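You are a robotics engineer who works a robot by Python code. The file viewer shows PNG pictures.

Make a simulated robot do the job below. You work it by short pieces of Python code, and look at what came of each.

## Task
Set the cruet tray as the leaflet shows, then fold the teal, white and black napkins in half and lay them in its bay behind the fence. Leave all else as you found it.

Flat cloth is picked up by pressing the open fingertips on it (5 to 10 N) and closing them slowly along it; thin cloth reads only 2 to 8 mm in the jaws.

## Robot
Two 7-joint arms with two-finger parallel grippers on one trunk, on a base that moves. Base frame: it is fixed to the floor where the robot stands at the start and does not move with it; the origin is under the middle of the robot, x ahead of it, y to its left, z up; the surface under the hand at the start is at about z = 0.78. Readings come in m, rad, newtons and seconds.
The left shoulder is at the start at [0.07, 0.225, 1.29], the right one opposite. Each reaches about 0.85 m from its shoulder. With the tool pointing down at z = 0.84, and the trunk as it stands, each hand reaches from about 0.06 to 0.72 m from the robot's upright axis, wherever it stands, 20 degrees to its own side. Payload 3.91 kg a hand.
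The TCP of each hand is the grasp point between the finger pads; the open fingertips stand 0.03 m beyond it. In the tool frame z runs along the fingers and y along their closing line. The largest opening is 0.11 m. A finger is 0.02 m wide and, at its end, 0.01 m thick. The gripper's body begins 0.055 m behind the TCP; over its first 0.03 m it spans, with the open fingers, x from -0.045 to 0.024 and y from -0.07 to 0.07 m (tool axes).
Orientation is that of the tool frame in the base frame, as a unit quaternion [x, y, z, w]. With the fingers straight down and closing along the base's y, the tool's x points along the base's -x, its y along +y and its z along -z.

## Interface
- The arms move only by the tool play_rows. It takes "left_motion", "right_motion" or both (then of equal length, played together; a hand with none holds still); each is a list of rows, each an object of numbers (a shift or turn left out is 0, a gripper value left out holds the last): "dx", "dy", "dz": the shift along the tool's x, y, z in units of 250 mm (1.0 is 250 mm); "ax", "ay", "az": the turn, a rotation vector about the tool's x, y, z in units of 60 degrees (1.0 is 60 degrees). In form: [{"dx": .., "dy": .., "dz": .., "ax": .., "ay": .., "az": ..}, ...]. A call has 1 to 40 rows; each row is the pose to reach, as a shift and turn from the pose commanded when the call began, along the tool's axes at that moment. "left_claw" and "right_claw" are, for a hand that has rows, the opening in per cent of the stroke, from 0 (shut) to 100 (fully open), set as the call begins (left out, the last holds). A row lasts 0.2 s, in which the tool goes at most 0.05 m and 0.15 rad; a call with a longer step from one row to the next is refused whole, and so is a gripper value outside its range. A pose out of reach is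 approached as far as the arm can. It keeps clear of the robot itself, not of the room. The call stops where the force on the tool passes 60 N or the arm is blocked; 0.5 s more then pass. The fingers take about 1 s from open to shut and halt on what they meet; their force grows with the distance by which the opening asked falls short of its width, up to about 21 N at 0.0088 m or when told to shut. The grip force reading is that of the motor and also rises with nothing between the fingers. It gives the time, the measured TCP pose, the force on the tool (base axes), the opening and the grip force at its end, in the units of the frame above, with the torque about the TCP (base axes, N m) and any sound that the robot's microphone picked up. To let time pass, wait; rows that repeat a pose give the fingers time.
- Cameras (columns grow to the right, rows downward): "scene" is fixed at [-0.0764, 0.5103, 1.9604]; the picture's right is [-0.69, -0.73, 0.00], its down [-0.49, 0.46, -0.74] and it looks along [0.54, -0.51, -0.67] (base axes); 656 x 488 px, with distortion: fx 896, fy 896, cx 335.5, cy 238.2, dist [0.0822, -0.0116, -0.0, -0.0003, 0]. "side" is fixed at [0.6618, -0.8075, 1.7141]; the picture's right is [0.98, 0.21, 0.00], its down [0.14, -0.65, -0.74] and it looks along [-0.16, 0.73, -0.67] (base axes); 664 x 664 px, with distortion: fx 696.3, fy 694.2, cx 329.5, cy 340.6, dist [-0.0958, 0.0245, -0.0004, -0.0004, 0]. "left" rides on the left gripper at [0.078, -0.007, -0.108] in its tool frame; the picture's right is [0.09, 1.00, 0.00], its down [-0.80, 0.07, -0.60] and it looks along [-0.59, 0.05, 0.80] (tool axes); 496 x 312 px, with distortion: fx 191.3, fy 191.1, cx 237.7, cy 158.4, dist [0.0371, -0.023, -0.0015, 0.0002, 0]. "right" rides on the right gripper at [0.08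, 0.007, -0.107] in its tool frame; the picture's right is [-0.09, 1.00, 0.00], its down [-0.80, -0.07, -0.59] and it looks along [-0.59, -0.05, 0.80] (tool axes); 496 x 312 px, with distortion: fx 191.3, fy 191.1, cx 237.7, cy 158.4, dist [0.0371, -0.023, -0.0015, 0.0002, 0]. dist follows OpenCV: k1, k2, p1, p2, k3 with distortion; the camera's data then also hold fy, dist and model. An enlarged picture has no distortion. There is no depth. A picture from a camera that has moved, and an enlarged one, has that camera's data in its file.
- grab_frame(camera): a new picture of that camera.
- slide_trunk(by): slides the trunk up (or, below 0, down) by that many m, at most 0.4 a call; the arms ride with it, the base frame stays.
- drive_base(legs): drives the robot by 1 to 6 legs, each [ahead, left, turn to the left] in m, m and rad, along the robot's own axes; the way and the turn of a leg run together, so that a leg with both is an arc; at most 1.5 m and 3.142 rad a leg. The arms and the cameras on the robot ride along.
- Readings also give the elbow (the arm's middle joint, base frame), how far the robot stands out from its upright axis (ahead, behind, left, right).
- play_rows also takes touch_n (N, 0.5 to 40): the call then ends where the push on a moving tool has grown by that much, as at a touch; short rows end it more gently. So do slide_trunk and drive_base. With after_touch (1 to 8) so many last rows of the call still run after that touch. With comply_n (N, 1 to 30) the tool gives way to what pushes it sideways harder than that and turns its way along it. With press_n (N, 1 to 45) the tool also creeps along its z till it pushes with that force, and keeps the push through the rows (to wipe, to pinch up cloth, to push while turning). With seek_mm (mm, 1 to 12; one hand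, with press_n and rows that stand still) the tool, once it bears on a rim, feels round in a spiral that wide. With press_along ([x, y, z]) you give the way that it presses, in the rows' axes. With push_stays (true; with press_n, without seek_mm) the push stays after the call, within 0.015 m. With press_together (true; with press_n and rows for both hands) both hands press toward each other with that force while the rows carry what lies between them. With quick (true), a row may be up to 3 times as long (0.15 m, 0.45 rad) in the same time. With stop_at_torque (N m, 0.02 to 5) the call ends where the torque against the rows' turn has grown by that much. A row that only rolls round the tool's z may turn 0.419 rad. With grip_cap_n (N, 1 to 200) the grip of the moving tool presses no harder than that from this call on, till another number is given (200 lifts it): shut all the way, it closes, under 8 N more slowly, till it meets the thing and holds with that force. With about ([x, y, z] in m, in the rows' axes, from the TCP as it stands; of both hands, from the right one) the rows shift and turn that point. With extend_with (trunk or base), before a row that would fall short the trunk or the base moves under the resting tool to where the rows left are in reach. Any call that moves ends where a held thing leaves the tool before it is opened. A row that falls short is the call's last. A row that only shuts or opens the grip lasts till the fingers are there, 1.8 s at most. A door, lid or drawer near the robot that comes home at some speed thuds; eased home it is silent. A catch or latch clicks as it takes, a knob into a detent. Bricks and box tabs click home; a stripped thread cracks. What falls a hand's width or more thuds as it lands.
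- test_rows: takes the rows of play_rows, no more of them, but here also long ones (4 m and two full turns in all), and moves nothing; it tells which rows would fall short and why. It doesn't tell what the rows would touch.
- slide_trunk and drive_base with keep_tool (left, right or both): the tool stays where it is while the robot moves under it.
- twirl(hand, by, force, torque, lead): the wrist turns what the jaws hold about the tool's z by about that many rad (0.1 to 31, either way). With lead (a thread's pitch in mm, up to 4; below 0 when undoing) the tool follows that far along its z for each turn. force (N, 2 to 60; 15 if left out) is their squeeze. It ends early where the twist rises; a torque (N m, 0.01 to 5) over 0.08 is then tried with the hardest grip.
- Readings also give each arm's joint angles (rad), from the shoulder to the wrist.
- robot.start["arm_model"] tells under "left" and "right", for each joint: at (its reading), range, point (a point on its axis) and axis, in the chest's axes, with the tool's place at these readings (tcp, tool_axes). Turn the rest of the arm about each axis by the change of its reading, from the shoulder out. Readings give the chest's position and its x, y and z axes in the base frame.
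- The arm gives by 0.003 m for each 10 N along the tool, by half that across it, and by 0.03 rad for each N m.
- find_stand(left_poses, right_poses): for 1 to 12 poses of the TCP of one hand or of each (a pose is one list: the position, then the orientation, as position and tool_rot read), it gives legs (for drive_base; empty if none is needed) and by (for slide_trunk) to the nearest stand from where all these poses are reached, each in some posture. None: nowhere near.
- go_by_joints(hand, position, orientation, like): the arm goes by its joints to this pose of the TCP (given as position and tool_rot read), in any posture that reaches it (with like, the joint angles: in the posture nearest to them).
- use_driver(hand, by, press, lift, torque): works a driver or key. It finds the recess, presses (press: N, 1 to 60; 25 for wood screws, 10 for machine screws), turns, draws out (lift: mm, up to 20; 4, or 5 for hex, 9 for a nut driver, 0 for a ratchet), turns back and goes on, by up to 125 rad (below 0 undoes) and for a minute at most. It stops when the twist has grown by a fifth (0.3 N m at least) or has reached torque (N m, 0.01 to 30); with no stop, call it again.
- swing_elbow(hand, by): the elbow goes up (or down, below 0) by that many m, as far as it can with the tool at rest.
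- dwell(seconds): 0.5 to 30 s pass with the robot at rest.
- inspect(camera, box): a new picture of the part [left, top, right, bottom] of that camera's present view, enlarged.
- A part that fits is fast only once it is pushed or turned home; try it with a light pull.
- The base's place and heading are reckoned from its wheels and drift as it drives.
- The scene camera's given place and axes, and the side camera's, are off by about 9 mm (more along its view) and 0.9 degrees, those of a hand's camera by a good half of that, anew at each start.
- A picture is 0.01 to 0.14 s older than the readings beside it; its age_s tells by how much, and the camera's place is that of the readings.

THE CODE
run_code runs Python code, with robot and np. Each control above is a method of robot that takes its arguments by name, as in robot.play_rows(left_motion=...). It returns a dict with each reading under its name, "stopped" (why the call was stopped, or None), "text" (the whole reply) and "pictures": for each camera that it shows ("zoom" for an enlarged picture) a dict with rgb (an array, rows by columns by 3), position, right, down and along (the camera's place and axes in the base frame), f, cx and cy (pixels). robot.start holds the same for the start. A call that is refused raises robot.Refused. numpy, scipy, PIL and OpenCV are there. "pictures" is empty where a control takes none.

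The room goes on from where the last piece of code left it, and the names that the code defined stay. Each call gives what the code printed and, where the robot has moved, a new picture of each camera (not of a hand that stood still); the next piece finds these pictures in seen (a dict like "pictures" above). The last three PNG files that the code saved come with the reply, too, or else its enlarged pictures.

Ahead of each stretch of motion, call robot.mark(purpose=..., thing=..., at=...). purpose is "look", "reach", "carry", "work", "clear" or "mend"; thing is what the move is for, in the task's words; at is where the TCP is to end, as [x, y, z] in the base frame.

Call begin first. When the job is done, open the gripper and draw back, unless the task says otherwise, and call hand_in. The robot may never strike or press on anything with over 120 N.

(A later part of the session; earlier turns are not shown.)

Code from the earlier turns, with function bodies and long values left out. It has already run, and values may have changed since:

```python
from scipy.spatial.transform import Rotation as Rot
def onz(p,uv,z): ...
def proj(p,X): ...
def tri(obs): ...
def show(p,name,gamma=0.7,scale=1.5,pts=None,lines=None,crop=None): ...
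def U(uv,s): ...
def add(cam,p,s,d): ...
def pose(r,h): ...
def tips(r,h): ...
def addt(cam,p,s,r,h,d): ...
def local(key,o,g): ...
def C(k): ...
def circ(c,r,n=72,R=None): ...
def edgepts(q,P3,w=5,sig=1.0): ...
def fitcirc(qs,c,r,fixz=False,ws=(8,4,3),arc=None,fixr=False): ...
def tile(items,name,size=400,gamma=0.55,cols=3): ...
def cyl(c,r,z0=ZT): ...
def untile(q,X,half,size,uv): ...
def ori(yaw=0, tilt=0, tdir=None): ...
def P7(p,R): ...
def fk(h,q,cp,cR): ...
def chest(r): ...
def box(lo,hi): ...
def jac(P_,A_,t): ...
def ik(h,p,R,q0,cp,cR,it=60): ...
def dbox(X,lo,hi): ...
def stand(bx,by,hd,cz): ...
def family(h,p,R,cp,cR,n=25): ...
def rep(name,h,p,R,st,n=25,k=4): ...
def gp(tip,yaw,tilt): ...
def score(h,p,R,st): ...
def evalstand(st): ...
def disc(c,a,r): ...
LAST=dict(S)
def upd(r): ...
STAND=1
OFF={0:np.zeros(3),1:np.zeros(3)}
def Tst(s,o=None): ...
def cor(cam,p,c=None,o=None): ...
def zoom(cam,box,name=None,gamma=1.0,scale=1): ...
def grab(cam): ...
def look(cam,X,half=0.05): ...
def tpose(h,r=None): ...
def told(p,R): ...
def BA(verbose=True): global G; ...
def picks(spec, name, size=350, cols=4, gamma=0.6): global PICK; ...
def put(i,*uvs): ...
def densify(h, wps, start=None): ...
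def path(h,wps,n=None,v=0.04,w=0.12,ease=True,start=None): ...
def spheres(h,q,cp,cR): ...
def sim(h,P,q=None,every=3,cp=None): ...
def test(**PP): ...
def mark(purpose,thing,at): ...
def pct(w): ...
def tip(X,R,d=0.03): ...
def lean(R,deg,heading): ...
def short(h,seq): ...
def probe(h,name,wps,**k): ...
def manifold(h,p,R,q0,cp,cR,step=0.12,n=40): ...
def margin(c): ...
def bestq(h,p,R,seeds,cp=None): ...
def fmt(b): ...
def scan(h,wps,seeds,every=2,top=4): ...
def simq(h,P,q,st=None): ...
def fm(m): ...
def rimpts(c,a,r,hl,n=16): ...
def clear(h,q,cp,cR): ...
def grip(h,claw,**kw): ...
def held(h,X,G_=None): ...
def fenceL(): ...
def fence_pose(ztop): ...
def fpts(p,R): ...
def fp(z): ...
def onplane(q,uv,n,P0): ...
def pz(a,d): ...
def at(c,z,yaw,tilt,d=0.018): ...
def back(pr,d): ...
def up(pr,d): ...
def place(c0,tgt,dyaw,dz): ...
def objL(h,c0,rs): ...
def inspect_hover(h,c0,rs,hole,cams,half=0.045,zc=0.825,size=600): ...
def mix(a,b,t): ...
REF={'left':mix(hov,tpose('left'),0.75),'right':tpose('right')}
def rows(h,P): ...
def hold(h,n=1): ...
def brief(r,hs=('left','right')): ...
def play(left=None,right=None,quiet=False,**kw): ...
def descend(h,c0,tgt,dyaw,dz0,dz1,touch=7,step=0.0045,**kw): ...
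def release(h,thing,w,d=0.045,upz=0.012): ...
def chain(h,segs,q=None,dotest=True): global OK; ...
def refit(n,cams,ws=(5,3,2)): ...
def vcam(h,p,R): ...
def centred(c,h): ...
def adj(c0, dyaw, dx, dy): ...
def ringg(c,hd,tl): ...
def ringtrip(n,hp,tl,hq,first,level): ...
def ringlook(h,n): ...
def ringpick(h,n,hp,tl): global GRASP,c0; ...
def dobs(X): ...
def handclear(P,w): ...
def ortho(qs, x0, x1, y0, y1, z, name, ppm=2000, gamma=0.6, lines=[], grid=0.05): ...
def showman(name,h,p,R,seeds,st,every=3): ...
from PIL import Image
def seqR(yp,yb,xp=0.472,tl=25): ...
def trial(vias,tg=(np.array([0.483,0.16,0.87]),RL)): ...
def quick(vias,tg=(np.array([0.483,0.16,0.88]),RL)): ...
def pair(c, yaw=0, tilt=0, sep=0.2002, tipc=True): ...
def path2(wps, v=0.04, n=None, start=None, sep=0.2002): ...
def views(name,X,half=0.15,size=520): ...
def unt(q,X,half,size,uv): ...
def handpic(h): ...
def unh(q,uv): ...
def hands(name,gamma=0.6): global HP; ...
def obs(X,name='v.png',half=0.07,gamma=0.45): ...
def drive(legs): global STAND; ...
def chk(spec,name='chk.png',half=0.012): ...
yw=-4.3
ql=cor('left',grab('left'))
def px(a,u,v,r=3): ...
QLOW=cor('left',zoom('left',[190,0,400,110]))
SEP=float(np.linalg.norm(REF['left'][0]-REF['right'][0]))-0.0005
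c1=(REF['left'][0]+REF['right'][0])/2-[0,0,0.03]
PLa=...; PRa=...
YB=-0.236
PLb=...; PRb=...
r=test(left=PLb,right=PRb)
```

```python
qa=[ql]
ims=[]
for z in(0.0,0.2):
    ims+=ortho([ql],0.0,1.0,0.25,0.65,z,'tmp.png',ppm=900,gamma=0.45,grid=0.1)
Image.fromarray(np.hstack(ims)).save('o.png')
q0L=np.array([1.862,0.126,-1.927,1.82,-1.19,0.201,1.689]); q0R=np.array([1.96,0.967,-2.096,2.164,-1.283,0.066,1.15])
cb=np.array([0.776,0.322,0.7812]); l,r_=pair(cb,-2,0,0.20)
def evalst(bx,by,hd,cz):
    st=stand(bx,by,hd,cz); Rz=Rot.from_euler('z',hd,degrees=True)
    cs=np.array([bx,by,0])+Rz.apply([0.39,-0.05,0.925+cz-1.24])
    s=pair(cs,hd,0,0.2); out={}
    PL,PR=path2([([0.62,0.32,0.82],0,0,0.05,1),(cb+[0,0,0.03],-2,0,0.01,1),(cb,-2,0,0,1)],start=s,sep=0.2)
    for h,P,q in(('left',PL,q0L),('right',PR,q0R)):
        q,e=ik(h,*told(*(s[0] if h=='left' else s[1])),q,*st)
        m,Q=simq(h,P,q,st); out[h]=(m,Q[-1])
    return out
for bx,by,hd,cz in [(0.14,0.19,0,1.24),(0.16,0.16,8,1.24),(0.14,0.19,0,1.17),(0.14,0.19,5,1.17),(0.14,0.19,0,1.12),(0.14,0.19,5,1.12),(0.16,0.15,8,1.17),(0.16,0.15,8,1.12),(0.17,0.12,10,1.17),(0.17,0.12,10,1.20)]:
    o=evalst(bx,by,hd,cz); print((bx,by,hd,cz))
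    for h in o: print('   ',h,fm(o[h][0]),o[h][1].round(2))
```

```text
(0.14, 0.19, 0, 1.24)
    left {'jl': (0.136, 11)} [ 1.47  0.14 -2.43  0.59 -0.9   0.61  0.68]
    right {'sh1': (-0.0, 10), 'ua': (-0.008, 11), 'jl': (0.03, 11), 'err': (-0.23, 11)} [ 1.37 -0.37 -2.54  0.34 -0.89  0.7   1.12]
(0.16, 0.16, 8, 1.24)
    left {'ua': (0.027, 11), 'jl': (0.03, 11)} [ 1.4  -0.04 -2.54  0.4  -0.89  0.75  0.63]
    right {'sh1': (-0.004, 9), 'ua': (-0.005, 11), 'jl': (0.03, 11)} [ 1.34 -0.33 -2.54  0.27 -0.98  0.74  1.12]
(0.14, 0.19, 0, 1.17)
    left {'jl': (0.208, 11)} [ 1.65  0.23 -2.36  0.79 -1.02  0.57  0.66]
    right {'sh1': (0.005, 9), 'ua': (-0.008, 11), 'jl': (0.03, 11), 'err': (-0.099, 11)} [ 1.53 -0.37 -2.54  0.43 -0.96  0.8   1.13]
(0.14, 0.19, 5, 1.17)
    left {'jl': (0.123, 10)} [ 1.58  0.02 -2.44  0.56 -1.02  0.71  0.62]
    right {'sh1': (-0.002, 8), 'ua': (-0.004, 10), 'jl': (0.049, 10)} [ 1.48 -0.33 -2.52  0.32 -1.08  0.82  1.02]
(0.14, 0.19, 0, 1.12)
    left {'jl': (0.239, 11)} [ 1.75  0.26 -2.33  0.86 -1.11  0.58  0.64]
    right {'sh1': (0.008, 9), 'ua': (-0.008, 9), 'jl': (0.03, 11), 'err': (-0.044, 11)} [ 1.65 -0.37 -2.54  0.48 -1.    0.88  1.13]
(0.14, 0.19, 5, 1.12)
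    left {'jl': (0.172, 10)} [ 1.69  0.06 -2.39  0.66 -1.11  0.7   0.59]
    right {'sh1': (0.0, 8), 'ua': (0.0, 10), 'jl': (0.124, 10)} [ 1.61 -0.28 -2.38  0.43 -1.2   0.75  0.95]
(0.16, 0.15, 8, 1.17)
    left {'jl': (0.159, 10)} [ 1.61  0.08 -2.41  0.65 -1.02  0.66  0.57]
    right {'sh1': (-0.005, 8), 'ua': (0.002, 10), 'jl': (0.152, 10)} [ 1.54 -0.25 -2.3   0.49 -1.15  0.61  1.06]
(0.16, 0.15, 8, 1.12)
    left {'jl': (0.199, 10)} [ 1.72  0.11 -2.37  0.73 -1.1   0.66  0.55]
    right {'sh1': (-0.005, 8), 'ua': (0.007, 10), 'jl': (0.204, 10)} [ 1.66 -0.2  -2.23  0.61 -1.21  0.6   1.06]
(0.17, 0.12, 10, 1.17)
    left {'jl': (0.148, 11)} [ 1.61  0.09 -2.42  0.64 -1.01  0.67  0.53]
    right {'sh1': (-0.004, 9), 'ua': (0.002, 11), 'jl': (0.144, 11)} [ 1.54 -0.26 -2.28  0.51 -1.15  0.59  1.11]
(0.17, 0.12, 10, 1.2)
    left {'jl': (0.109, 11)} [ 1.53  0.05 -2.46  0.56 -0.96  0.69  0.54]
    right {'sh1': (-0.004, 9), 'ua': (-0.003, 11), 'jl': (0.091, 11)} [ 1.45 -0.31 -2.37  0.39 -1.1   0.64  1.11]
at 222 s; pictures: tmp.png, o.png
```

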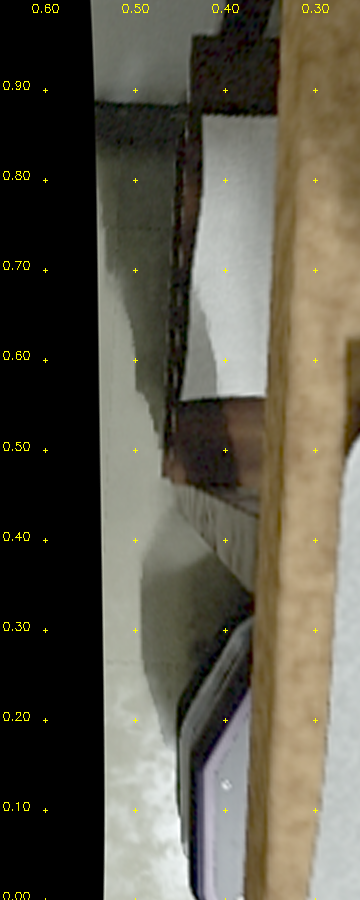

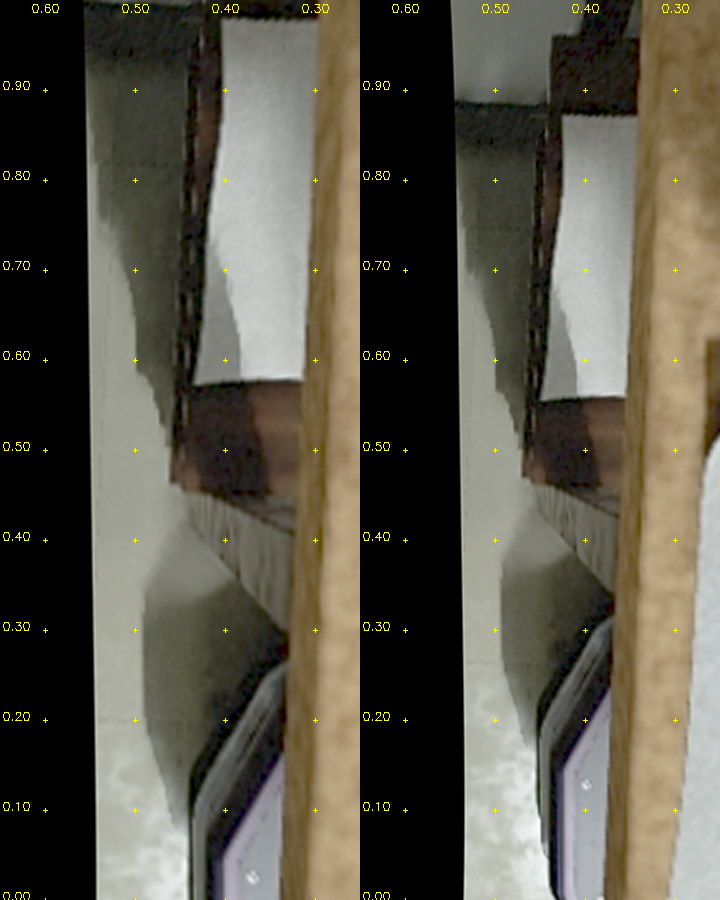

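```python
def uz(uv): return (np.array(uv,float)+0.5)*496/1240-0.5
for nm,uv in dict(foot_l=(172,268),foot_r=(218,262),board1=(234,240),board2=(220,262),mid=(168,465),edge=(0,452)).items():
    print(nm,[onz(QLOW,uz(uv),z).round(3).tolist() for z in(0,0.15,0.35,0.6)])
def evalst(bx,by,hd,cz,cb=np.array([0.776,0.326,0.7812]),sep=0.192):
    st=stand(bx,by,hd,cz); Rz=Rot.from_euler('z',hd,degrees=True)
    cs=np.array([bx,by,0])+Rz.apply([0.39,-0.05,0.925+cz-1.24])
    s=pair(cs,hd,0,0.2); out={}
    PL,PR=path2([([0.62,0.34,0.81],0,0,0.05,1),(cb+[0,0.004,0.014],-2,0,0.005,1),(cb,-2,0,0,1)],start=s,sep=sep)
    for h,P,q in(('left',PL,q0L),('right',PR,q0R)):
        q,e=ik(h,*told(*(s[0] if h=='left' else s[1])),q,*st)
        m,Q=simq(h,P,q,st); out[h]=(m,Q[-1],clear(h,Q[-1],*st)['sh1'])
    return out
for bx,by,hd,cz in [(0.14,0.27,0,1.24),(0.15,0.25,0,1.24),(0.14,0.27,3,1.24),(0.14,0.27,0,1.20),(0.14,0.27,0,1.16),(0.14,0.25,0,1.16),(0.13,0.30,0,1.16),(0.12,0.32,0,1.16),(0.14,0.25,0,1.12),(0.14,0.25,3,1.16)]:
    o=evalst(bx,by,hd,cz); print((bx,by,hd,cz))
    for h in o: print('   ',h,fm(o[h][0]),o[h][1].round(2),round(o[h][2],3))
```

```text
foot_l [[0.422, 0.444, 0.0], [0.434, 0.454, 0.15], [0.45, 0.466, 0.35], [0.469, 0.483, 0.6]]
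foot_r [[0.453, 0.448, 0.0], [0.46, 0.457, 0.15], [0.469, 0.469, 0.35], [0.48, 0.484, 0.6]]
board1 [[0.464, 0.46, 0.0], [0.469, 0.467, 0.15], [0.475, 0.476, 0.35], [0.483, 0.488, 0.6]]
board2 [[0.455, 0.448, 0.0], [0.461, 0.457, 0.15], [0.469, 0.469, 0.35], [0.48, 0.484, 0.6]]
mid [[0.414, 0.321, 0.0], [0.427, 0.351, 0.15], [0.444, 0.391, 0.35], [0.466, 0.441, 0.6]]
edge [[0.292, 0.329, 0.0], [0.325, 0.357, 0.15], [0.369, 0.396, 0.35], [0.425, 0.443, 0.6]]
(0.14, 0.27, 0, 1.24)
    left {'ua': (0.028, 10), 'jl': (0.118, 10)} [ 1.44 -0.03 -2.45  0.51 -0.92  0.64  0.79] 0.135
    right {'sh1': (0.01, 9), 'ua': (-0.004, 10), 'jl': (0.03, 10), 'err': (-0.089, 10)} [ 1.32 -0.31 -2.54  0.21 -0.99  0.77  0.93] 0.02
(0.15, 0.25, 0, 1.24)
    left {'jl': (0.179, 10)} [ 1.49  0.08 -2.39  0.67 -0.92  0.55  0.78] 0.135
    right {'sh1': (0.009, 9), 'ua': (-0.008, 10), 'jl': (0.03, 10), 'err': (-0.038, 10)} [ 1.3  -0.36 -2.54  0.17 -1.02  0.76  0.93] 0.018
(0.14, 0.27, 3, 1.24)
    left {'ua': (0.015, 10), 'jl': (0.03, 10), 'err': (0.023, 10)} [ 1.35 -0.17 -2.54  0.27 -0.95  0.77  0.73] 0.134
    right {'sh1': (0.002, 9), 'ua': (0.004, 10), 'jl': (0.08, 10)} [ 1.35 -0.23 -2.49  0.3  -0.99  0.71  0.94] 0.013
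(0.14, 0.27, 0, 1.2)
    left {'jl': (0.187, 9)} [ 1.55  0.04 -2.38  0.66 -0.99  0.6   0.78] 0.135
    right {'sh1': (0.009, 8), 'ua': (-0.001, 9), 'jl': (0.045, 9)} [ 1.42 -0.3  -2.52  0.3  -1.03  0.78  0.93] 0.017
(0.14, 0.27, 0, 1.16)
    left {'jl': (0.228, 9)} [ 1.65  0.08 -2.34  0.75 -1.05  0.59  0.77] 0.134
    right {'sh1': (0.005, 8), 'ua': (0.004, 9), 'jl': (0.166, 9)} [ 1.54 -0.24 -2.37  0.44 -1.14  0.69  0.87] 0.013
(0.14, 0.25, 0, 1.16)
    left {'jl': (0.229, 9)} [ 1.65  0.12 -2.34  0.78 -1.05  0.58  0.75] 0.134
    right {'sh1': (0.01, 8), 'ua': (-0.003, 9), 'jl': (0.074, 9)} [ 1.51 -0.32 -2.49  0.34 -1.1   0.81  0.93] 0.019
(0.13, 0.3, 0, 1.16)
    left {'ua': (0.026, 9), 'jl': (0.16, 9)} [ 1.6  -0.05 -2.41  0.58 -1.05  0.69  0.78] 0.135
    right {'sh1': (0.008, 8), 'ua': (0.008, 9), 'jl': (0.18, 9)} [ 1.54 -0.19 -2.39  0.42 -1.13  0.71  0.83] 0.015
(0.12, 0.32, 0, 1.16)
    left {'ua': (0.014, 9), 'jl': (0.03, 9)} [ 1.52 -0.19 -2.54  0.35 -1.06  0.85  0.76] 0.137
    right {'sh1': (0.013, 8), 'ua': (0.008, 9), 'jl': (0.091, 9)} [ 1.52 -0.2  -2.47  0.35 -1.1   0.8   0.81] 0.021
(0.14, 0.25, 0, 1.12)
    left {'jl': (0.255, 9)} [ 1.74  0.15 -2.31  0.83 -1.11  0.59  0.73] 0.133
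    right {'sh1': (0.01, 8), 'ua': (-0.0, 9), 'jl': (0.116, 9)} [ 1.61 -0.29 -2.39  0.43 -1.19  0.76  0.88] 0.017
(0.14, 0.25, 3, 1.16)
    left {'jl': (0.182, 9)} [ 1.62  0.   -2.38  0.65 -1.05  0.66  0.72] 0.132
    right {'sh1': (-0.001, 8), 'ua': (0.01, 9), 'jl': (0.234, 9)} [ 1.57 -0.17 -2.3   0.53 -1.15  0.61  0.92] 0.005
at 222 s; pictures: none, as the robot has not moved
```

```python
for bx,by,hd,cz in [(0.16,0.23,0,1.24),(0.16,0.23,3,1.24),(0.16,0.23,0,1.20),(0.16,0.23,2,1.20),(0.16,0.23,0,1.17),(0.16,0.23,2,1.17),(0.15,0.26,0,1.20),(0.15,0.26,0,1.17),(0.15,0.26,1.5,1.18)]:
    o=evalst(bx,by,hd,cz,cb=np.array([0.776,0.330,0.7812]),sep=0.18); print((bx,by,hd,cz),'leg gap',round(np.hypot(0.422-bx,0.41-by)-0.285,3))
    for h in o: print('   ',h,fm(o[h][0]),o[h][1].round(2),round(o[h][2],3))
```

```text
(0.16, 0.23, 0, 1.24) leg gap 0.033
    left {'jl': (0.208, 10)} [ 1.52  0.16 -2.36  0.79 -0.92  0.49  0.78] 0.135
    right {'sh1': (0.011, 9), 'ua': (-0.009, 10), 'jl': (0.03, 10), 'err': (-0.028, 10)} [ 1.35 -0.37 -2.54  0.3  -0.96  0.72  1.06] 0.015
(0.16, 0.23, 3, 1.24) leg gap 0.033
    left {'jl': (0.175, 10)} [ 1.49  0.05 -2.39  0.66 -0.92  0.55  0.75] 0.132
    right {'sh1': (0.006, 8), 'ua': (-0.004, 10), 'jl': (0.075, 10)} [ 1.35 -0.32 -2.49  0.29 -1.    0.7   1.02] 0.015
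(0.16, 0.23, 0, 1.2) leg gap 0.033
    left {'jl': (0.244, 10)} [ 1.61  0.21 -2.32  0.89 -0.98  0.48  0.78] 0.135
    right {'sh1': (0.011, 8), 'ua': (-0.008, 10), 'jl': (0.03, 10)} [ 1.44 -0.37 -2.52  0.34 -1.02  0.76  1.03] 0.018
(0.16, 0.23, 2, 1.2) leg gap 0.033
    left {'jl': (0.231, 10)} [ 1.6   0.14 -2.34  0.82 -0.98  0.51  0.76] 0.134
    right {'sh1': (0.006, 8), 'ua': (-0.001, 10), 'jl': (0.12, 10)} [ 1.46 -0.28 -2.35  0.43 -1.09  0.62  0.97] 0.013
(0.16, 0.23, 0, 1.17) leg gap 0.033
    left {'jl': (0.266, 10)} [ 1.68  0.24 -2.3   0.95 -1.03  0.48  0.77] 0.135
    right {'sh1': (0.01, 8), 'ua': (-0.005, 10), 'jl': (0.066, 10)} [ 1.51 -0.34 -2.38  0.41 -1.13  0.68  0.96] 0.016
(0.16, 0.23, 2, 1.17) leg gap 0.033
    left {'jl': (0.256, 9)} [ 1.66  0.17 -2.31  0.88 -1.03  0.51  0.76] 0.133
    right {'sh1': (0.006, 8), 'ua': (0.004, 9), 'jl': (0.171, 9)} [ 1.55 -0.23 -2.28  0.54 -1.14  0.58  0.98] 0.011
(0.15, 0.26, 0, 1.2) leg gap 0.026
    left {'jl': (0.225, 9)} [ 1.58  0.11 -2.34  0.78 -0.99  0.53  0.79] 0.134
    right {'sh1': (0.012, 7), 'ua': (-0.003, 9), 'jl': (0.086, 9)} [ 1.43 -0.32 -2.46  0.33 -1.06  0.73  0.94] 0.019
(0.15, 0.26, 0, 1.17) leg gap 0.026
    left {'jl': (0.251, 9)} [ 1.65  0.13 -2.32  0.84 -1.03  0.53  0.79] 0.134
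    right {'sh1': (0.011, 8), 'ua': (0.001, 9), 'jl': (0.138, 9)} [ 1.53 -0.26 -2.35  0.45 -1.13  0.66  0.91] 0.016
(0.15, 0.26, 1.5, 1.18) leg gap 0.026
    left {'jl': (0.227, 9)} [ 1.62  0.07 -2.34  0.76 -1.02  0.56  0.78] 0.133
    right {'sh1': (0.007, 8), 'ua': (0.007, 9), 'jl': (0.201, 9)} [ 1.53 -0.2  -2.3   0.51 -1.12  0.59  0.93] 0.013
at 222 s; pictures: none, as the robot has not moved
```

```python
def evaldrag(bx,by,cd,sepd,tl,xm,cz=1.24):
    st=stand(bx,by,0,cz); s=pair([bx+0.39,by-0.13,0.925],0,0,0.198)
    cd=np.array(cd); D=0.776-xm
    A=path2([([cd[0]-0.06,cd[1]-0.02,0.84],0,tl,0.04,1),(cd+[0,0,0.012],0,tl,0.005,1),(cd,0,tl,0,1)],start=s,sep=sepd)
    B=path2([(cd-[D,0,0],0,tl,0,1)],start=(A[0][-1],A[1][-1]),sep=sepd)
    cp=np.array([xm,0.322,0.7812])
    C=path2([(cd-[D,0,-0.02],0,tl,0.01,1),(cp+[0,0,0.02],-2,0,0.01,1),(cp,-2,0,0,1)],start=(B[0][-1],B[1][-1]),sep=0.2)
    E=path2([(cp+[-0.01,0,0.1],-2,0,0.03,1),([0.53,0.25,0.957],0,0,0.05,1),([bx+0.385,by-0.15,0.957],0,0,0,1)],start=(C[0][-1],C[1][-1]),sep=0.2)
    for i,(h,q) in enumerate((('left',q0L),('right',q0R))):
        out=[]
        for S in(A,B,C,E):
            m,Q=simq(h,S[i],q,st); q=Q[-1]; out.append(f"{fm(m)} q4={q[3]:.2f}")
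        print('  ',h,' | '.join(out))
for args in [(0.14,0.19,[0.692,0.335,0.7812],0.16,0,0.63),(0.14,0.19,[0.692,0.325,0.7812],0.19,0,0.63),(0.14,0.19,[0.70,0.322,0.7812],0.2,-20,0.63),(0.14,0.19,[0.70,0.322,0.7812],0.2,-12,0.62)]:
    print(args); evaldrag(*args)
```

```text
(0.14, 0.19, [0.692, 0.335, 0.7812], 0.16, 0, 0.63)
   left {'jl': (0.235, 11)} q4=1.26 | {'jl': (0.197, 5)} q4=1.87 | {'jl': (0.186, 0)} q4=1.54 | {'jl': (0.23, 0)} q4=1.77
   right {'ua': (-0.008, 11), 'jl': (0.045, 11)} q4=0.55 | {'ua': (-0.002, 0), 'jl': (0.112, 0)} q4=1.39 | {'ua': (0.02, 4), 'jl': (0.325, 1)} q4=1.15 | {'ua': (0.022, 0), 'jl': (0.03, 12)} q4=2.16
(0.14, 0.19, [0.692, 0.325, 0.7812], 0.19, 0, 0.63)
   left {'jl': (0.232, 10)} q4=1.26 | {'jl': (0.192, 5)} q4=1.87 | {'jl': (0.194, 0)} q4=1.54 | {'jl': (0.232, 0)} q4=1.77
   right {'sh1': (0.026, 9), 'ua': (0.002, 10), 'jl': (0.161, 10)} q4=0.70 | {'ua': (0.007, 0), 'jl': (0.213, 0)} q4=1.47 | {'ua': (0.02, 4), 'jl': (0.341, 1)} q4=1.16 | {'ua': (0.021, 0), 'jl': (0.038, 12)} q4=2.16
(0.14, 0.19, [0.7, 0.322, 0.7812], 0.2, -20, 0.63)
   left {'jl': (0.189, 10)} q4=1.58 | {'jl': (0.066, 5)} q4=2.07 | {'jl': (0.074, 0)} q4=1.54 | {'jl': (0.202, 0)} q4=1.77
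   right {'ua': (0.02, 10), 'jl': (0.218, 0)} q4=1.18 | {'ua': (0.022, 0), 'jl': (0.381, 0)} q4=1.68 | {'ua': (0.02, 5), 'jl': (0.334, 4)} q4=1.15 | {'ua': (0.022, 0), 'jl': (0.03, 11)} q4=2.16
(0.14, 0.19, [0.7, 0.322, 0.7812], 0.2, -12, 0.62)
   left {'jl': (0.222, 10)} q4=1.46 | {'jl': (0.12, 5)} q4=2.03 | {'jl': (0.129, 0)} q4=1.58 | {'jl': (0.213, 0)} q4=1.77
   right {'ua': (0.016, 10), 'jl': (0.215, 0)} q4=1.03 | {'ua': (0.019, 0), 'jl': (0.344, 0)} q4=1.64 | {'ua': (0.021, 4), 'jl': (0.349, 3)} q4=1.20 | {'ua': (0.023, 0), 'jl': (0.03, 12)} q4=2.16
at 222 s; pictures: none, as the robot has not moved
```

```python
evaldrag(0.15,0.22,[0.692,0.325,0.7812],0.19,0,0.63)
PLc,PRc=path2([([0.601,YB,0.814],0,16,0.004,0.3),([0.607,YB,0.830],0,11,0.006,0.4),([0.585,YB,0.875],0,3,0.02,0.8),([0.54,YB+0.02,0.915],0,0,0,1)],v=0.032,sep=SEP)
print(len(PLc),handclear(PLc,0.014),handclear(PRc,0.014))
for h,P in(('left',PLc),('right',PRc)):
    m,Q=simq(h,P,np.array(LAST[h+'_joint angles'])); print(h,fm(m),Q[-1].round(2))
r=test(left=PLc,right=PRc)
if r['text'].startswith('every'):
    mark('clear','white napkin',PRc[-1][0])
    play(left=hold('left'),right=hold('right'),left_claw=pct(0.014),right_claw=pct(0.014),quiet=True)
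    play(left=PLc,right=PRc)
    it=obs((0.55,0.797),half=0.085,gamma=0.6)
    ortho([it[0][0],it[1][0],it[2][0]],0.45,0.64,-0.41,-0.07,0.796,'o.png',ppm=1500,gamma=0.55)
```

```text
left {'jl': (0.252, 10)} q4=1.30 | {'jl': (0.219, 5)} q4=1.90 | {'jl': (0.223, 0)} q4=1.58 | {'jl': (0.255, 0)} q4=1.77
   right {'sh1': (0.019, 9), 'ua': (0.015, 10), 'jl': (0.211, 0)} q4=0.91 | {'ua': (0.019, 0), 'jl': (0.343, 0)} q4=1.59 | {'ua': (0.029, 4), 'jl': (0.359, 1)} q4=1.29 | {'jl': (0.053, 11)} q4=2.16
9 {'cam': (0.109, 0), 'body': (0.063, 0), 'fing': (0.004, 3)} {'cam': (0.109, 0), 'body': (0.062, 0), 'fing': (0.004, 3)}
left {'sh1': (0.028, 1), 'ua': (0.009, 0), 'jl': (0.17, 0)} [ 1.84  0.08 -1.95  1.75 -1.18  0.2   1.65]
right {'sh1': (0.022, 0), 'jl': (0.225, 8)} [ 1.96  0.95 -2.15  2.11 -1.24  0.06  1.1 ]
test: every row is in reach
t 226.0 stopped: 
  left F [0.2, -0.2, 1.0] T [0.11, 0.08, 0.0] open 0.014 grip 0.1 elbow [0.499, 0.152, 1.316] q [1.848, 0.094, -1.955, 1.765, -1.168, 0.204, 1.658]
  right F [0.2, -1.5, 0.4] T [0.3, -0.03, 0.01] open 0.014 grip 0.1 elbow [0.39, -0.54, 1.305] q [1.974, 0.941, -2.157, 2.121, -1.234, 0.065, 1.122]
   true [ 0.5396 -0.1165  0.9451] err mm [-0.4  0.4  0.1] deg [0.   0.32 0.21]
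   true [ 0.5398 -0.3141  0.9453] err mm [-0.2  1.   0.3] deg [-0.16  0.    0.21]
at 226 s; pictures: scene, right, left, side, v.png, o.png
```

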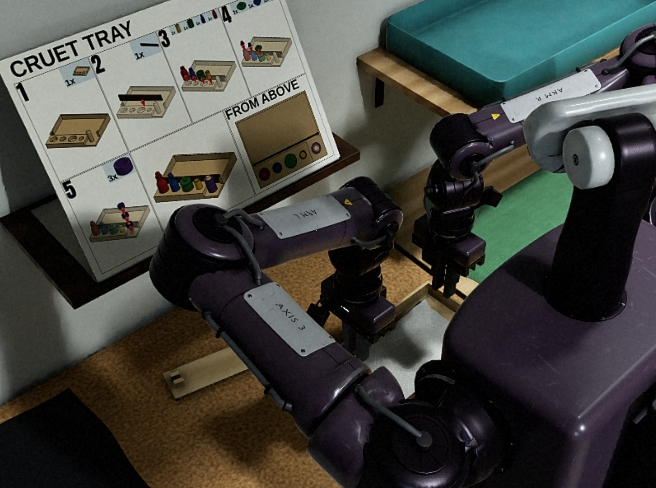

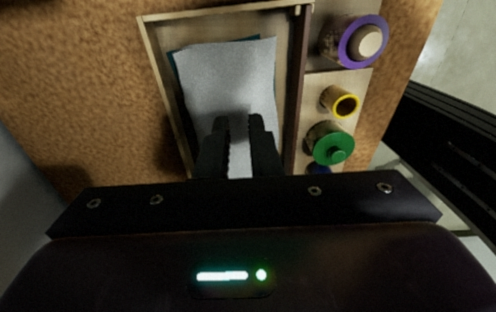

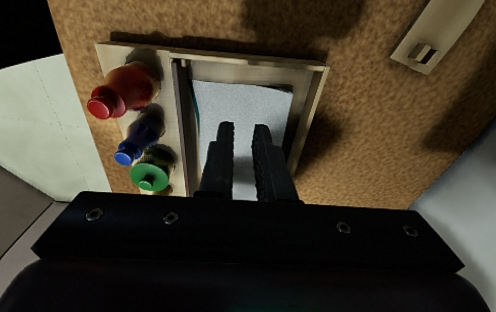

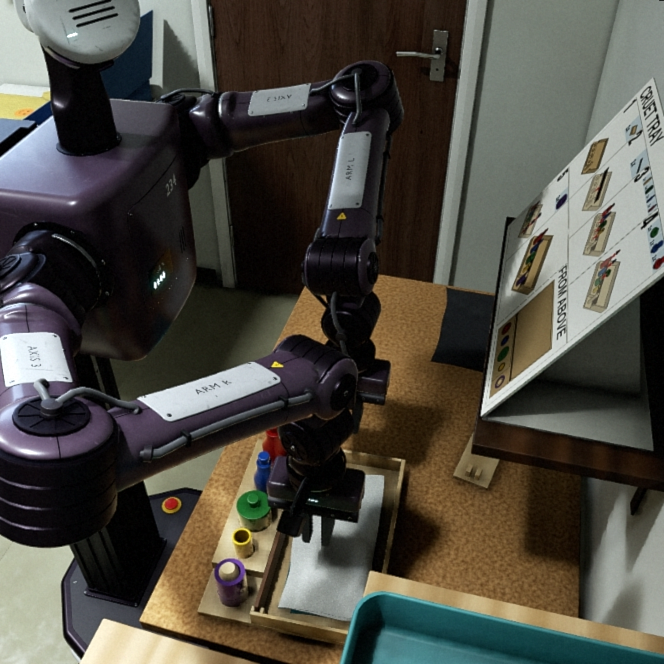

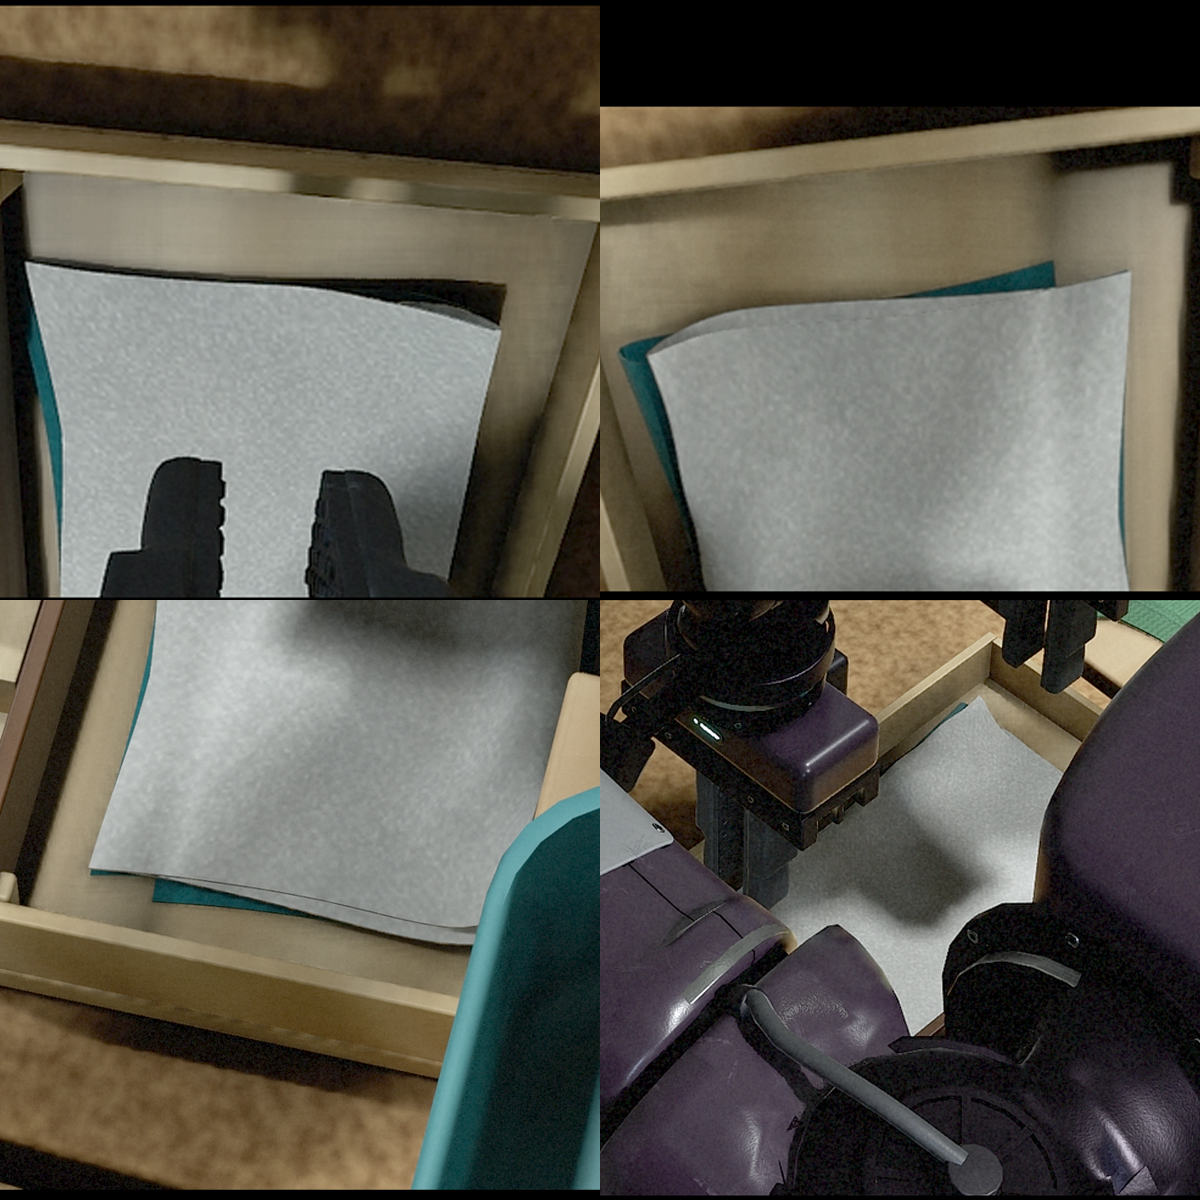

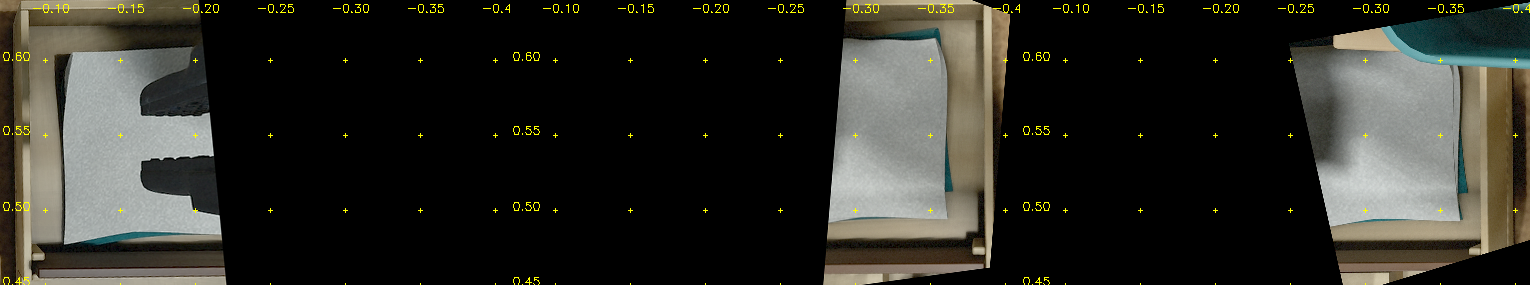

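```python
mark('reach','black napkin',REF['right'][0]+[0.01,0.304,0])
r=drive([[0.01,0.304,0.0]])
it=chk([('left','black_nr'),('right','W_fl'),('right','stand_nr'),('right','B_nl')])
X=[0.55,-0.237,0.80]; qs=look('side',X,0.17); tile([(qs,np.array(X),0.17,[])],'v.png',size=1000,gamma=0.7)
```

```text
t 228.7 None [0.1472, 0.219, 0.005] [0.5483 0.1872 0.9451] [ 0.5484 -0.0105  0.9452]
at 229 s; pictures: scene, right, left, side, chk.png, v.png
```

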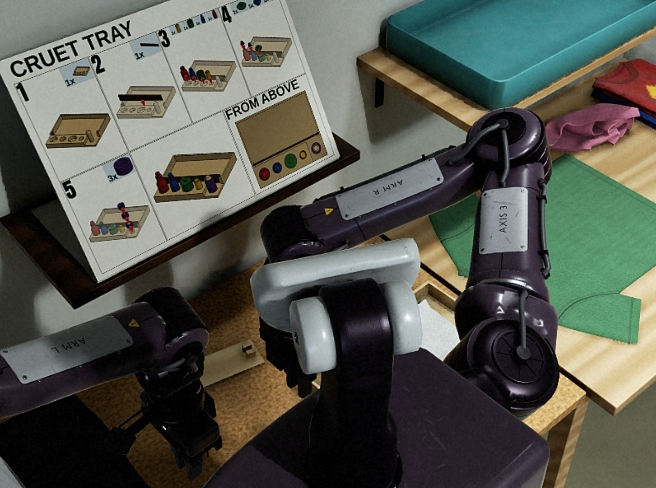

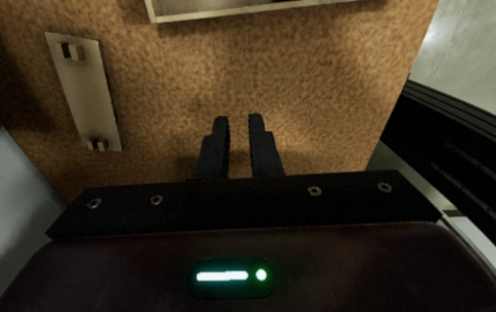

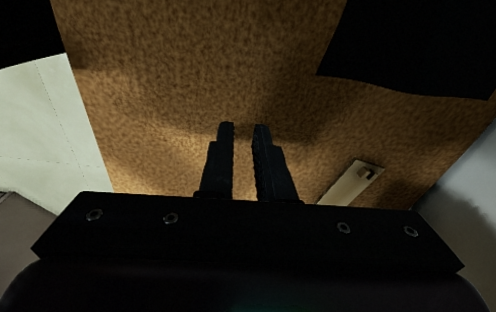

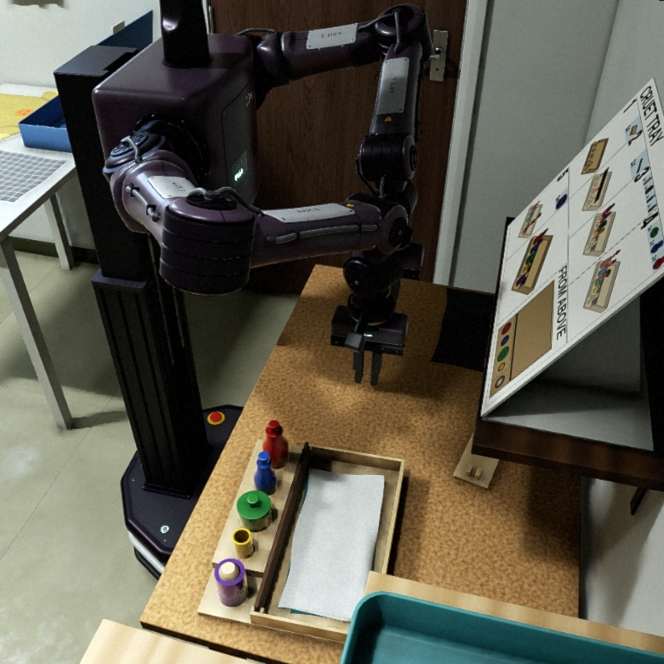

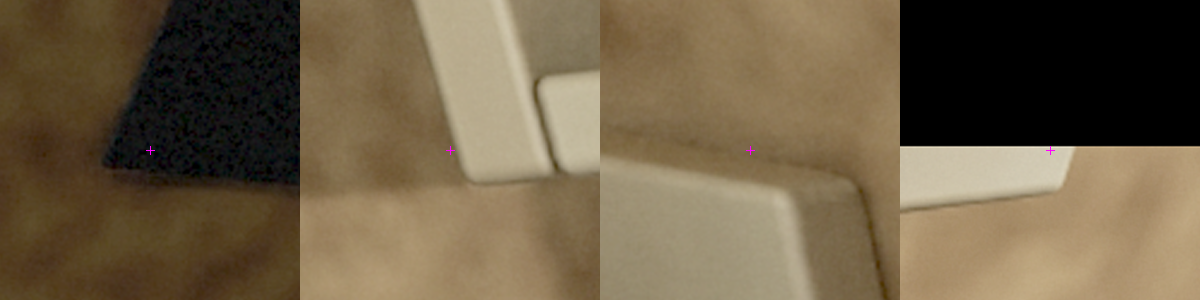

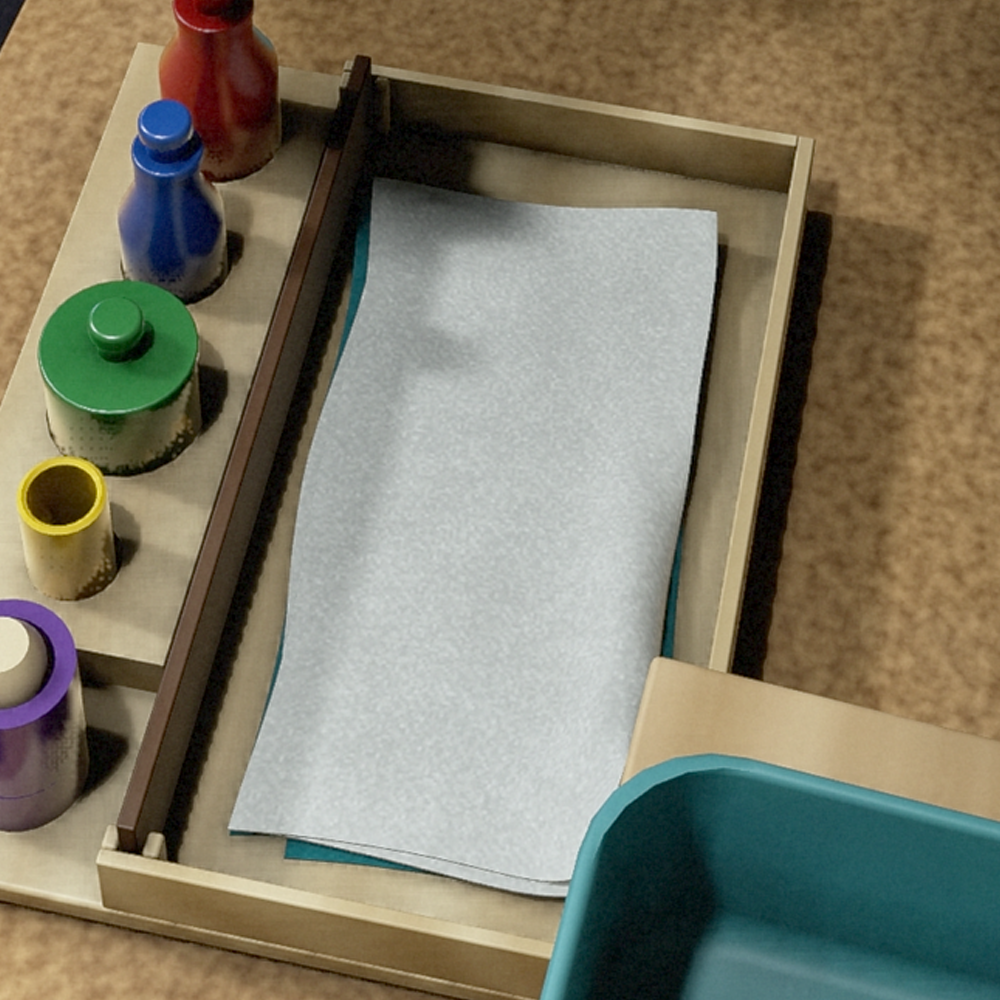

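```python
print(OFF[STAND]); OFF[STAND]=np.array(OFF[STAND])+[0.003,-0.0025,0]
for h in('left','right'): REF[h]=tpose(h)
cd=np.array([0.681,0.324,0.7815]); D=0.15
A=path2([([0.60,0.29,0.85],0,0,0.05,1),(cd+[-0.004,0,0.014],0,0,0.006,0.8),(cd,0,0,0,0.4)],sep=0.19,v=0.04)
B=path2([(cd-[D,0,0],0,0,0,1)],start=(A[0][-1],A[1][-1]),sep=0.19,v=0.022)
for i,h in enumerate(('left','right')):
    m,Q=simq(h,A[i]+B[i],np.array(LAST[h+'_joint angles'])); print(h,len(A[i]),len(B[i]),fm(m),Q[len(A[i])-1].round(2),round(min(clear(h,q,*chest(LAST))['sh1'] for q in Q),3))
r=test(left=A[0]+B[0],right=A[1]+B[1])
if r['text'].startswith('every'):
    mark('reach','black napkin',A[1][-1][0])
    play(left=A[0],right=A[1])
    print(clear('right',np.array(LAST['right_joint angles']),*chest(LAST)))
    ortho([cor('left',grab('left')),cor('right',grab('right'))],0.60,0.93,0.15,0.50,0.779,'o.png',ppm=1800,gamma=0.4)
```

```text
[ 0.0016 -0.0009 -0.002 ]
left 11 9 {'jl': (0.195, 19)} [ 1.66  0.45 -2.32  1.38 -0.88  0.2   0.97] 0.135
right 11 9 {'ua': (0.018, 10), 'jl': (0.257, 0)} [ 1.51 -0.07 -2.15  1.02 -1.03  0.23  1.17] 0.03
test: every row is in reach
t 231.9 stopped: 
  left F [0.4, 0.5, 2.7] T [-0.05, 0.28, -0.11] open 0.014 grip 0.0 elbow [0.486, 0.575, 1.236] q [1.597, 0.499, -2.199, 1.377, -0.967, 0.134, 0.913]
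  right F [0.4, 0.7, 4.0] T [0.24, 0.06, 0.11] open 0.014 grip 0.1 elbow [0.515, 0.03, 1.211] q [1.508, -0.058, -2.131, 1.035, -1.051, 0.211, 1.169]
   true [0.6812 0.4193 0.8113] err mm [ 0.2  0.3 -0.2] deg [-0.08  0.24  0.21]
   true [0.6811 0.2297 0.8114] err mm [ 0.1  0.7 -0.1] deg [-0.16  0.    0.21]
{'sh1': np.float64(0.03228680529235648), 'sh2': np.float64(0.46279936701613195), 'tab': np.float64(0.120327917298687), 'cru': np.float64(0.2994436373366155), 'chest': np.float64(0.21938446474482728), 'ua': np.float64(0.018627245356071506), 'cam': np.float64(0.11399695692687242), 'jl': np.float64(0.34343)}
at 232 s; pictures: scene, right, left, side, o.png
```

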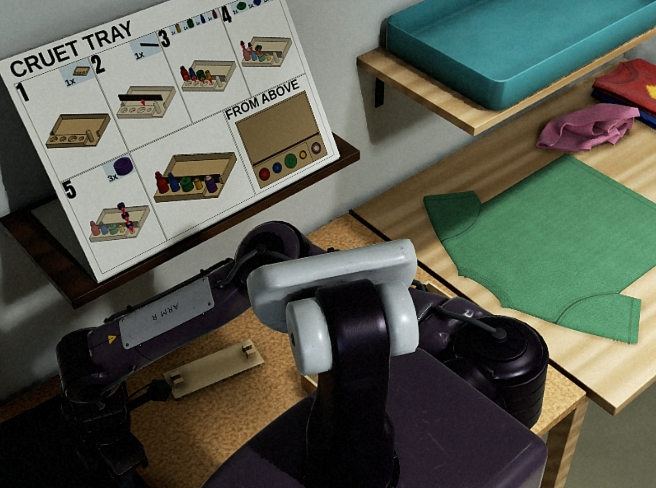

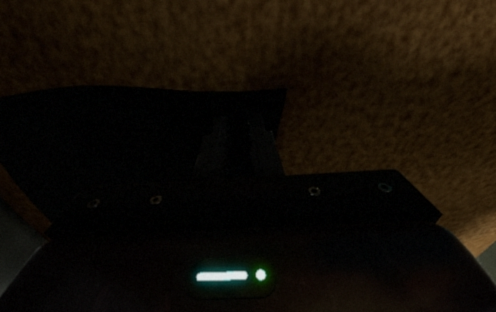

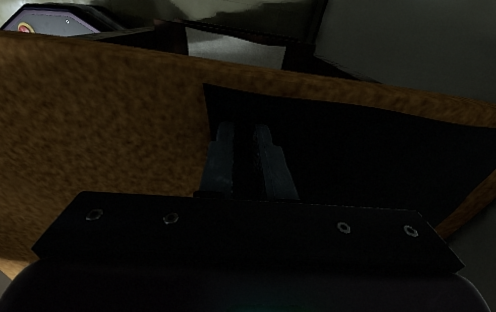

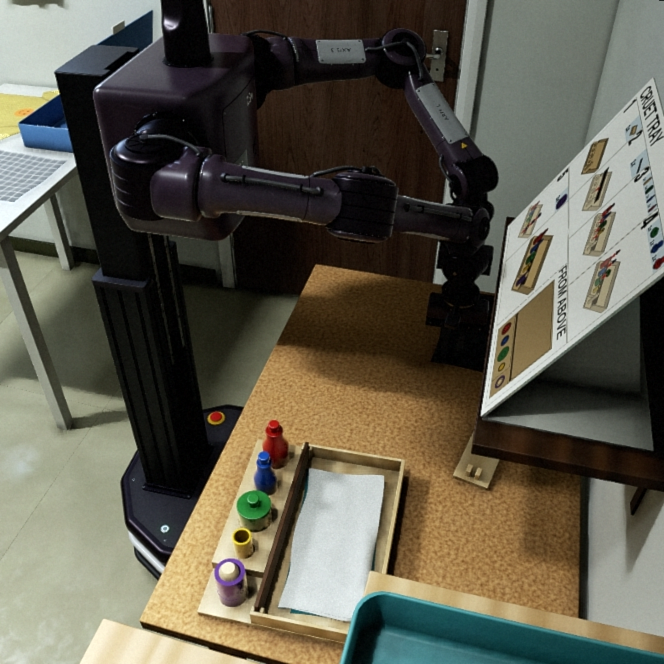

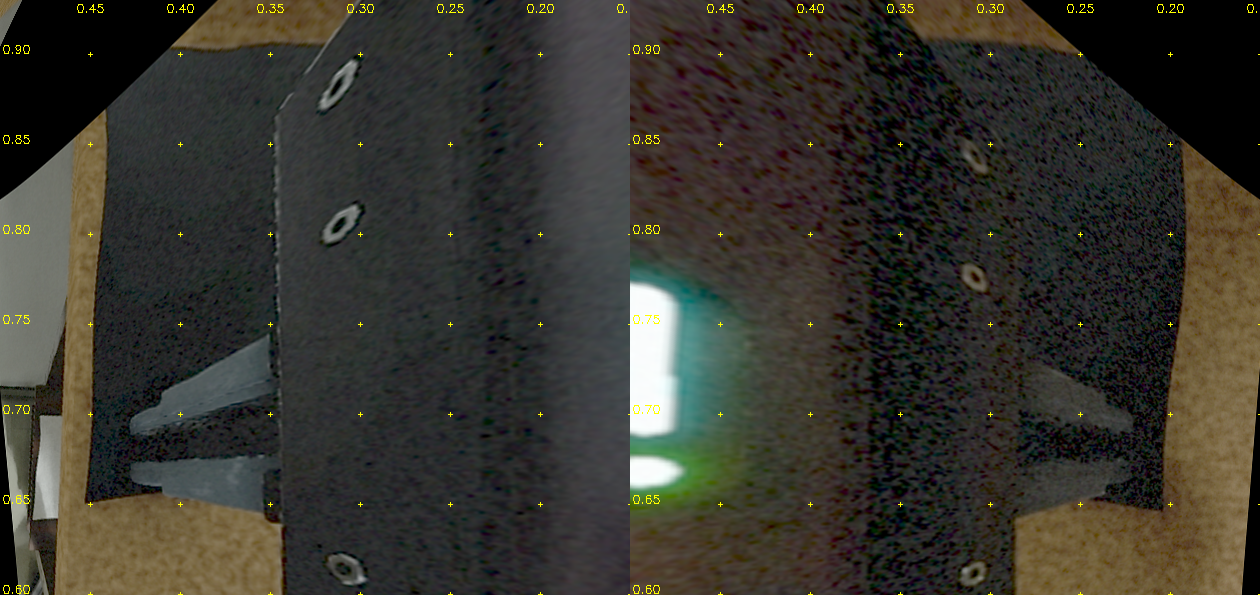

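```python
B=path2([(cd-[D,0,0],0,0,0,1)],sep=0.19,v=0.022)
BL=hold('left',2)+B[0]; BR=hold('right',2)+B[1]
mark('work','black napkin',BR[-1][0])
r=play(left=BL,right=BR,press_n=6)
ortho([cor('left',grab('left')),cor('right',grab('right')),look('side',[0.63,0.32,0.778],0.2)],0.45,0.80,0.15,0.50,0.779,'o.png',ppm=1400,gamma=0.4)
```

```text
t 234.6 stopped: 
  left F [6.5, 0.0, 7.6] T [0.15, 0.6, -0.07] open 0.0133 grip 0.1 elbow [0.438, 0.647, 1.235] q [1.595, 0.787, -2.204, 1.96, -0.976, -0.216, 1.096]
  right F [6.2, 0.3, 8.7] T [0.18, 0.13, 0.04] open 0.0133 grip 0.1 elbow [0.516, -0.025, 1.207] q [1.487, 0.129, -2.032, 1.66, -1.105, -0.134, 1.524]
   true [0.5341 0.4184 0.8112] err mm [ 3.1 -0.6 -0.3] deg [-0.24 -0.73 -0.28]
   true [0.5335 0.2275 0.8114] err mm [ 2.5 -1.5 -0.1] deg [ 0.08 -0.41  0.05]
at 235 s; pictures: scene, right, left, side, o.png
```

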